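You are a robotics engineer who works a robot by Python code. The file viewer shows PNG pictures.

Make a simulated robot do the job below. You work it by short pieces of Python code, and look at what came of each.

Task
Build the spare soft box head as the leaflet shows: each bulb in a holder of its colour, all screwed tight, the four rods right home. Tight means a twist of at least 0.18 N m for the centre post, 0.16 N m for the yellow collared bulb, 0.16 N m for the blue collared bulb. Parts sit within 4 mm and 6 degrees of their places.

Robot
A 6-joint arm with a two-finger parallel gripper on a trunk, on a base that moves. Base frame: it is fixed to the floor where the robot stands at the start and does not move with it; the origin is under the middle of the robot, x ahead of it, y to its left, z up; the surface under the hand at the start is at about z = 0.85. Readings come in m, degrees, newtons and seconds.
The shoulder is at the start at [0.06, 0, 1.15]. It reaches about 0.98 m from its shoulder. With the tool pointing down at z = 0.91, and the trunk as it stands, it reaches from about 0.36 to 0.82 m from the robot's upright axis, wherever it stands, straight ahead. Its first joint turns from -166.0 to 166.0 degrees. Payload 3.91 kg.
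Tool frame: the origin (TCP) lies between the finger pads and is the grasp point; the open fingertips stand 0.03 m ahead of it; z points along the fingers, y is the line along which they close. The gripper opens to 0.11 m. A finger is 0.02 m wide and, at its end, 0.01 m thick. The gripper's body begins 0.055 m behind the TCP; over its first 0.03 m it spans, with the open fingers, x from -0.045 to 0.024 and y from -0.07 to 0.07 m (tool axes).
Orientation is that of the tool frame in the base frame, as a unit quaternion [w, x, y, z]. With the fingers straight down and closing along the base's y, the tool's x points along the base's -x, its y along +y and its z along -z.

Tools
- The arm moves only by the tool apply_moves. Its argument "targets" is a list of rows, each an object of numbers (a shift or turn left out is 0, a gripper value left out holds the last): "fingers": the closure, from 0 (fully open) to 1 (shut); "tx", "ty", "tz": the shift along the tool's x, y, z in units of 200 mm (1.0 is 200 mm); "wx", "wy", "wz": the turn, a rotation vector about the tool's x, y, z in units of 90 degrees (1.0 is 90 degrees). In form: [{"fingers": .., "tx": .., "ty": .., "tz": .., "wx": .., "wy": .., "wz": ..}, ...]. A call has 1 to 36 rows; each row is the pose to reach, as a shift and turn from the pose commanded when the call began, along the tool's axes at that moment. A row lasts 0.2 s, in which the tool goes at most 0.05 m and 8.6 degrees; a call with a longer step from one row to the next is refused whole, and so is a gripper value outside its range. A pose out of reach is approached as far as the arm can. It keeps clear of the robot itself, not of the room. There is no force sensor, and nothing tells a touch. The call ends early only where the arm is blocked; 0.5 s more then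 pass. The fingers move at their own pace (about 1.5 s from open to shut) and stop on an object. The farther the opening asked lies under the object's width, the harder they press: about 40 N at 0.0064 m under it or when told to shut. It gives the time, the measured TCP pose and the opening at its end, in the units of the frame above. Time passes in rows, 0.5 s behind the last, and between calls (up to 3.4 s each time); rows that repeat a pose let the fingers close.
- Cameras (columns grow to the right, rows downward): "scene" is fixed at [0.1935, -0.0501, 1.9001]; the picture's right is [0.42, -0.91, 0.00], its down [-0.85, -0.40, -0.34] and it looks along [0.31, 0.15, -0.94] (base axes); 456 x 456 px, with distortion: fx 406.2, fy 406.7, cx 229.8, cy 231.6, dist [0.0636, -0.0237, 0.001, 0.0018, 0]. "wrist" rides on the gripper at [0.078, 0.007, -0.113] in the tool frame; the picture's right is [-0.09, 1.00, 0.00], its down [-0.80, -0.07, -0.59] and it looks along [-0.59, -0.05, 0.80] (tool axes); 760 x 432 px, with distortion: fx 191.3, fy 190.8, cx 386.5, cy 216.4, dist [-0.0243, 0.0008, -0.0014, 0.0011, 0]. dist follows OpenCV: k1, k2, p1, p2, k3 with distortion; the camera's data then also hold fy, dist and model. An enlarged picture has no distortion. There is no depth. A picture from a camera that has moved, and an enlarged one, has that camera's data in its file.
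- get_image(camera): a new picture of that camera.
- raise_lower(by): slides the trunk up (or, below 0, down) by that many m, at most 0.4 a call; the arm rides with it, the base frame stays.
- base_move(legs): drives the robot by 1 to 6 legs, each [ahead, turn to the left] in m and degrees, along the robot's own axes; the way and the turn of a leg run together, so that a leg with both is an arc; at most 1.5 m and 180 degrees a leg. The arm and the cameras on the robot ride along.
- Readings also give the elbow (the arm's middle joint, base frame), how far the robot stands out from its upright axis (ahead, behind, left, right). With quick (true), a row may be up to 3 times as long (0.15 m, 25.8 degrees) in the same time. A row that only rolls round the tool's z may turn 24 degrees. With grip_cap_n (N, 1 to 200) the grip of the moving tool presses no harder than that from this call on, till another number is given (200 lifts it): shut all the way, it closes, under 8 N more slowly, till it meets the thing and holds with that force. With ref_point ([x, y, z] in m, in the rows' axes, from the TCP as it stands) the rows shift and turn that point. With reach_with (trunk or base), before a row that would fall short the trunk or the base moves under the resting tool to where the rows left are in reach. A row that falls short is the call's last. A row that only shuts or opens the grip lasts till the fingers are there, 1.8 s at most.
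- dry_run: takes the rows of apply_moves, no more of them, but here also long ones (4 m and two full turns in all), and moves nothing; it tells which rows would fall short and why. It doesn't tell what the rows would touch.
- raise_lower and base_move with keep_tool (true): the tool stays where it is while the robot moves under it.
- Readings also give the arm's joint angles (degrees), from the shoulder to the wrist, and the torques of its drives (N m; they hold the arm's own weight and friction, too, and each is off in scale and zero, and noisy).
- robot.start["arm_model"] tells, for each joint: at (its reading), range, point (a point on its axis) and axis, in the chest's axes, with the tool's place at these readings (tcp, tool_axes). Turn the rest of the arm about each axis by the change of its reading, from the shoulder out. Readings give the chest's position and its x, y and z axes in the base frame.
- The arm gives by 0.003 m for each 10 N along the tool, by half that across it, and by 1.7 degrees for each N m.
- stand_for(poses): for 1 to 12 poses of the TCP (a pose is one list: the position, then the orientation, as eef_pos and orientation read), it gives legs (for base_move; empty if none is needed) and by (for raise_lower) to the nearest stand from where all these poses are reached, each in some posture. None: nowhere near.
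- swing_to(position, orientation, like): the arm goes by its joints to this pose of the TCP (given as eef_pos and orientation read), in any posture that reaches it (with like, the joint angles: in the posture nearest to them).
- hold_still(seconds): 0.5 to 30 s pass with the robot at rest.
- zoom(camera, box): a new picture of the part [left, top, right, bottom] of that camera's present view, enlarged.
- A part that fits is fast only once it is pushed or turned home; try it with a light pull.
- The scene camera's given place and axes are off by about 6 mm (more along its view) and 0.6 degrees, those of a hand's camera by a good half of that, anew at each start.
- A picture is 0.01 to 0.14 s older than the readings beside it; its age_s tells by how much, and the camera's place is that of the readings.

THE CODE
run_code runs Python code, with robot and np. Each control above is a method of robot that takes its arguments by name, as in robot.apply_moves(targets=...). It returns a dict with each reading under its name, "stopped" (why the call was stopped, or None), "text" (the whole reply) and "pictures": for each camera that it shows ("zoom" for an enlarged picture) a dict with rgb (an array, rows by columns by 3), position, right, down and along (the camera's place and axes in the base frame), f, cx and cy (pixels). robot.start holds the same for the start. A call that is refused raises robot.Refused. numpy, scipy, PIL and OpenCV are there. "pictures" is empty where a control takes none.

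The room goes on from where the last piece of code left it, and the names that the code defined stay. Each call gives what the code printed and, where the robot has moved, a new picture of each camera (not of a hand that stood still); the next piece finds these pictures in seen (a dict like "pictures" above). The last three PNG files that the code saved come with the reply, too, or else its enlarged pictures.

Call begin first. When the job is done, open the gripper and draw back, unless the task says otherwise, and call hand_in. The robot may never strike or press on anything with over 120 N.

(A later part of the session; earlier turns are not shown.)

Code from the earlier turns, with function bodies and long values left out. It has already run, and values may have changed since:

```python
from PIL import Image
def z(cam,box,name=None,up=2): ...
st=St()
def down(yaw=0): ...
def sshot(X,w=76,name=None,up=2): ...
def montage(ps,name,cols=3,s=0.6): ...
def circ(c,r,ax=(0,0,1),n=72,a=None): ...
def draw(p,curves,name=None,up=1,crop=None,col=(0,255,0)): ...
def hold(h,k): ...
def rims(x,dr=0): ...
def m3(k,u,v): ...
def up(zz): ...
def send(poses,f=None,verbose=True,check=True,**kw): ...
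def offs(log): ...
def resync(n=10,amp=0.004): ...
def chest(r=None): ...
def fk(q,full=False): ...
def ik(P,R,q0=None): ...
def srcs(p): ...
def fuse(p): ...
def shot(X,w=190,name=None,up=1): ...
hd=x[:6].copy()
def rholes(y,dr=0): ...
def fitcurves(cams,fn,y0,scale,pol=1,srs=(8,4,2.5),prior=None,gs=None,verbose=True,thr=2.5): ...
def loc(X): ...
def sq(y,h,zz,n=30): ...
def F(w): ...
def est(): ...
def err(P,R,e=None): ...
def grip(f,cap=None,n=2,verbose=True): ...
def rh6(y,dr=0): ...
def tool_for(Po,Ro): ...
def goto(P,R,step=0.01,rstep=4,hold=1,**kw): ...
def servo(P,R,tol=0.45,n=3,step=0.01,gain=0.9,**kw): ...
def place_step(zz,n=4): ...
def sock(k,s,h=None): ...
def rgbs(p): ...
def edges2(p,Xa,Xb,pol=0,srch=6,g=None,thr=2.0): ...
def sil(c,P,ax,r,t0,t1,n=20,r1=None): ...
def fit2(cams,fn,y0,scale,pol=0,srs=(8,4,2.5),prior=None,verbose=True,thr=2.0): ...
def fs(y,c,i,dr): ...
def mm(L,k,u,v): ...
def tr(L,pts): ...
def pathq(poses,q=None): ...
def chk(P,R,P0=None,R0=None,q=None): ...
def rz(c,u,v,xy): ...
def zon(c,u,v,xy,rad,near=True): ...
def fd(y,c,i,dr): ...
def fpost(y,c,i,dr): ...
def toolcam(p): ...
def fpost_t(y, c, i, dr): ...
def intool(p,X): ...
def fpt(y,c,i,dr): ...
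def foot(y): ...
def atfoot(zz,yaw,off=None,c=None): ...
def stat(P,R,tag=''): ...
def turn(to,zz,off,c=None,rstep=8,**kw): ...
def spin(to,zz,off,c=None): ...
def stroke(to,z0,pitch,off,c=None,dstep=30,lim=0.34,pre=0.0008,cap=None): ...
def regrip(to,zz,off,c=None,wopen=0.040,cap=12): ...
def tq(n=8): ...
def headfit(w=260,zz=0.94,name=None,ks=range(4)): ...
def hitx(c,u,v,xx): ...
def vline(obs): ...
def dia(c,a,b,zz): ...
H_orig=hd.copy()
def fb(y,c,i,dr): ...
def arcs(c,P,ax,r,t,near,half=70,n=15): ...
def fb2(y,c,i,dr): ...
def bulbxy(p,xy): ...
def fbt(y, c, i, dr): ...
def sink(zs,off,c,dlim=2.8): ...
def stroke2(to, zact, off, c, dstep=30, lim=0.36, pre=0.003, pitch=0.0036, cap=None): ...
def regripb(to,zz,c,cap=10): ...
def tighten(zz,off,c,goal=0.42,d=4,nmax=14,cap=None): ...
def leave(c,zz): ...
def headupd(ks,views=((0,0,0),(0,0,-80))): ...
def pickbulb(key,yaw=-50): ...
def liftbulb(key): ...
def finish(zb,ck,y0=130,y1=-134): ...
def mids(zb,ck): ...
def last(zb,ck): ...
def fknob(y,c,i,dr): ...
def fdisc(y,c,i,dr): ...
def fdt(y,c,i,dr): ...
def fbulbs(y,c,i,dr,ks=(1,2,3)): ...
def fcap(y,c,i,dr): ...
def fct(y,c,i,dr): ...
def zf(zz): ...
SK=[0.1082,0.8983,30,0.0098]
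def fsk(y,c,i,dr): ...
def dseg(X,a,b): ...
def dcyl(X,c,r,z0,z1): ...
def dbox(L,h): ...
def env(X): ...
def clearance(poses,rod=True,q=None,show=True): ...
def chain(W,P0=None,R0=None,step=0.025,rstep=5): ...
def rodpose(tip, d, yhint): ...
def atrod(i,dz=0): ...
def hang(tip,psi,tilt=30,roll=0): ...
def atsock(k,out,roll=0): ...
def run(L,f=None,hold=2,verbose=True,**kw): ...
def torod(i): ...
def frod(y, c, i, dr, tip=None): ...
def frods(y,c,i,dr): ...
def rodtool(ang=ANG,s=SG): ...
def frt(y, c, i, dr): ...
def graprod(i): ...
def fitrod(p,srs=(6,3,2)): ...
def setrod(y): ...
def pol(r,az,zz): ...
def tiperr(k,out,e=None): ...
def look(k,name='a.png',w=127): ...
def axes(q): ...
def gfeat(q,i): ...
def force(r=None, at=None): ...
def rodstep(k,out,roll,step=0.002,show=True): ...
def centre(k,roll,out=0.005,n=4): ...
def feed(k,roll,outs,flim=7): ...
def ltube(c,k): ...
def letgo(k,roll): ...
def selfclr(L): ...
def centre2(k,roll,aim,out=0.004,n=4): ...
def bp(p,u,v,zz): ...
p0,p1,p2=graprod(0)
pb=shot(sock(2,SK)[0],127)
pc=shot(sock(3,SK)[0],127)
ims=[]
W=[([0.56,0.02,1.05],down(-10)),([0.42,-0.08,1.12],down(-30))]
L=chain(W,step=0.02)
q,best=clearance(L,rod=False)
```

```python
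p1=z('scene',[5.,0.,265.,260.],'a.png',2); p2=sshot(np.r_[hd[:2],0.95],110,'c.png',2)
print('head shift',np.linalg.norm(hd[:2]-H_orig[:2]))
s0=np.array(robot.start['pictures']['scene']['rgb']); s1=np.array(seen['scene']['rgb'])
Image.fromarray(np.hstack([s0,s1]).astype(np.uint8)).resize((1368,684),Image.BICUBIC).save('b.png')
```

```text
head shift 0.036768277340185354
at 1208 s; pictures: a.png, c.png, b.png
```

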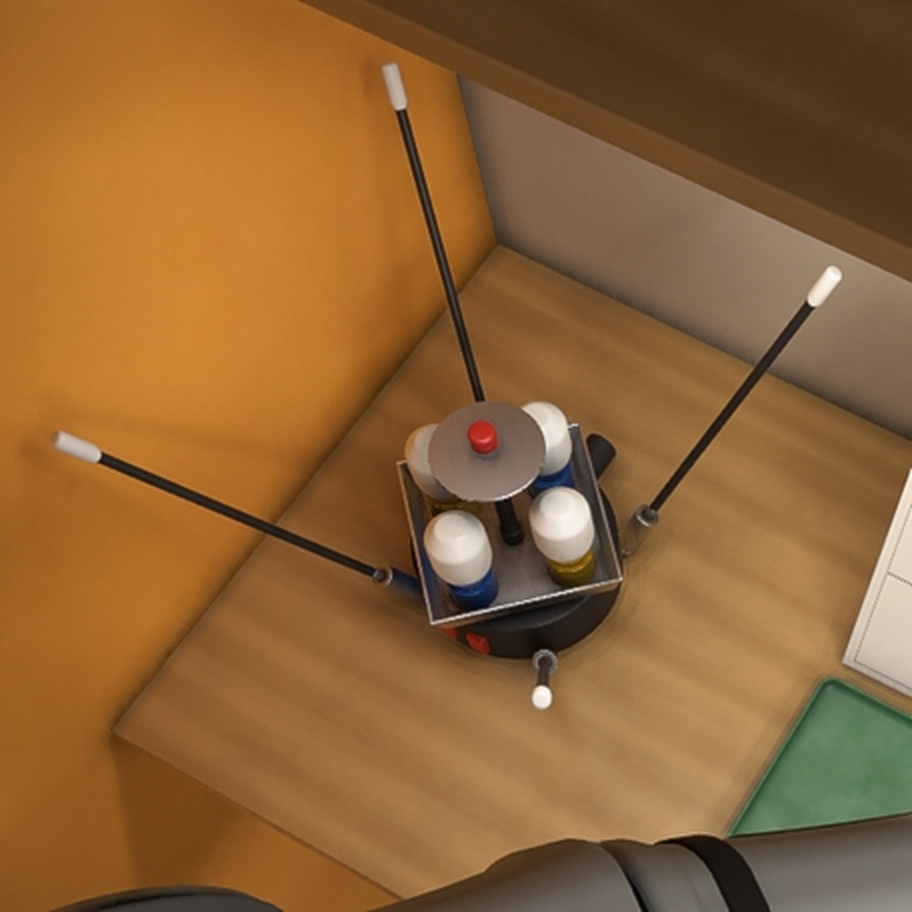

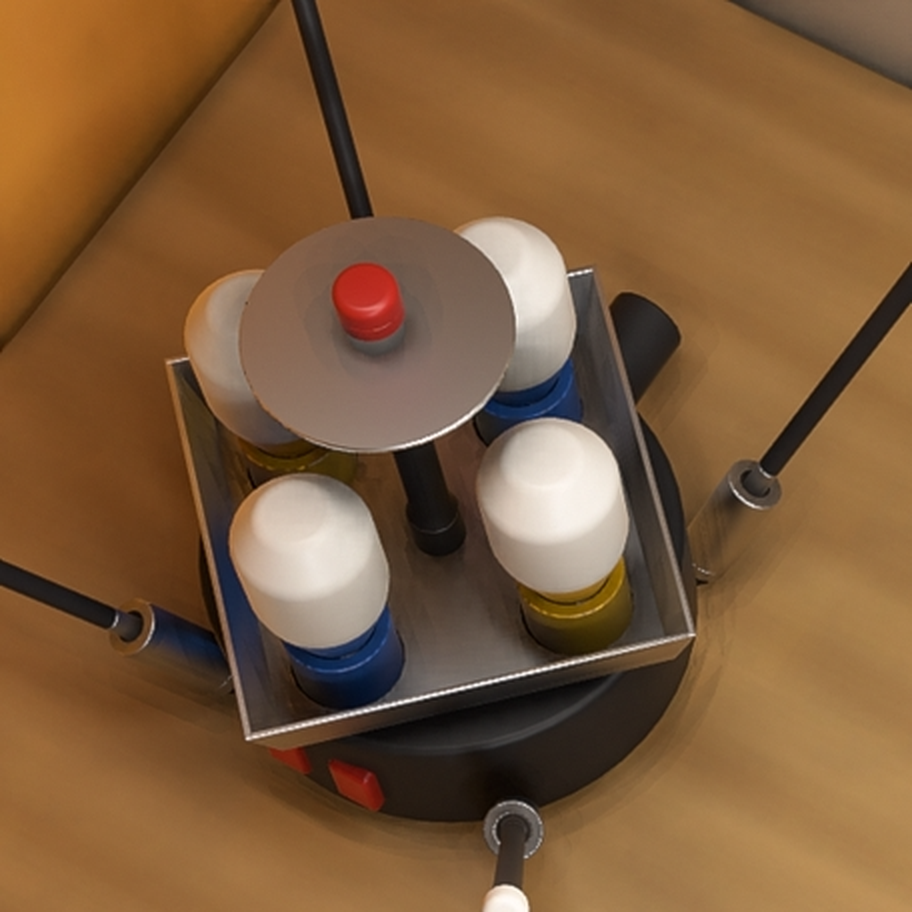

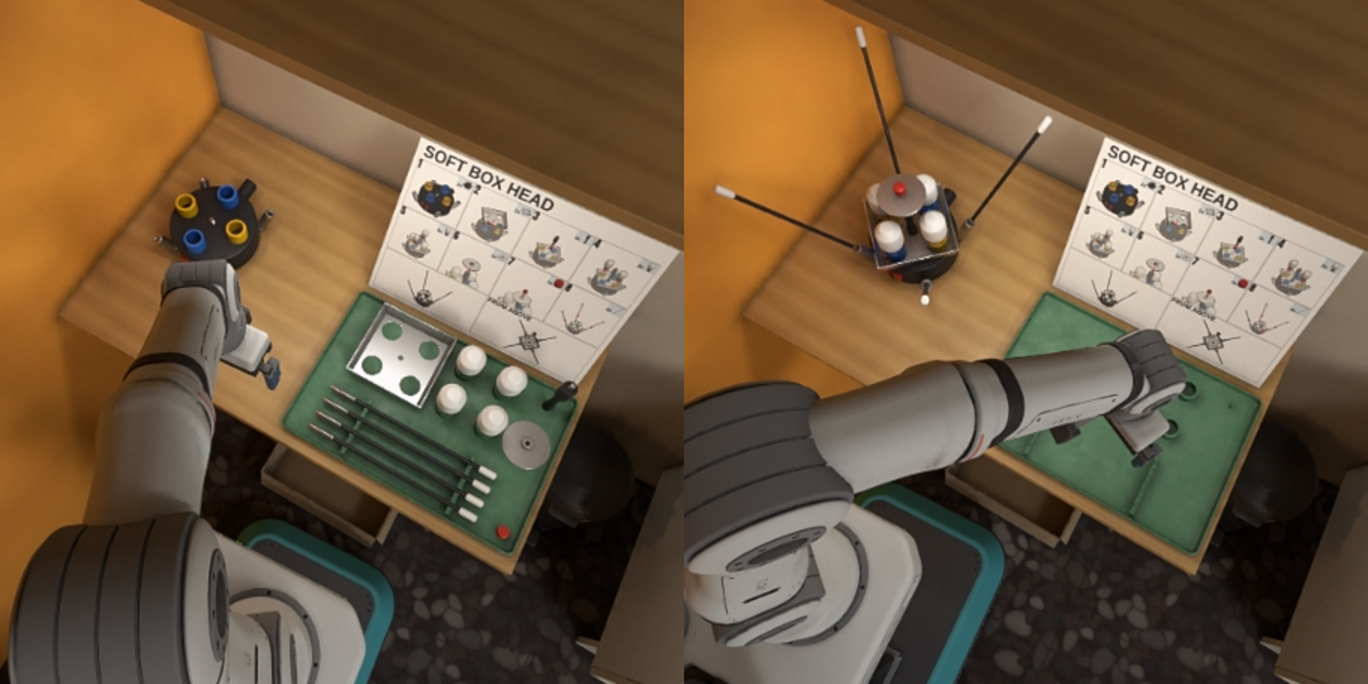

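Request:
hand_in()

```text
Handed in.
```

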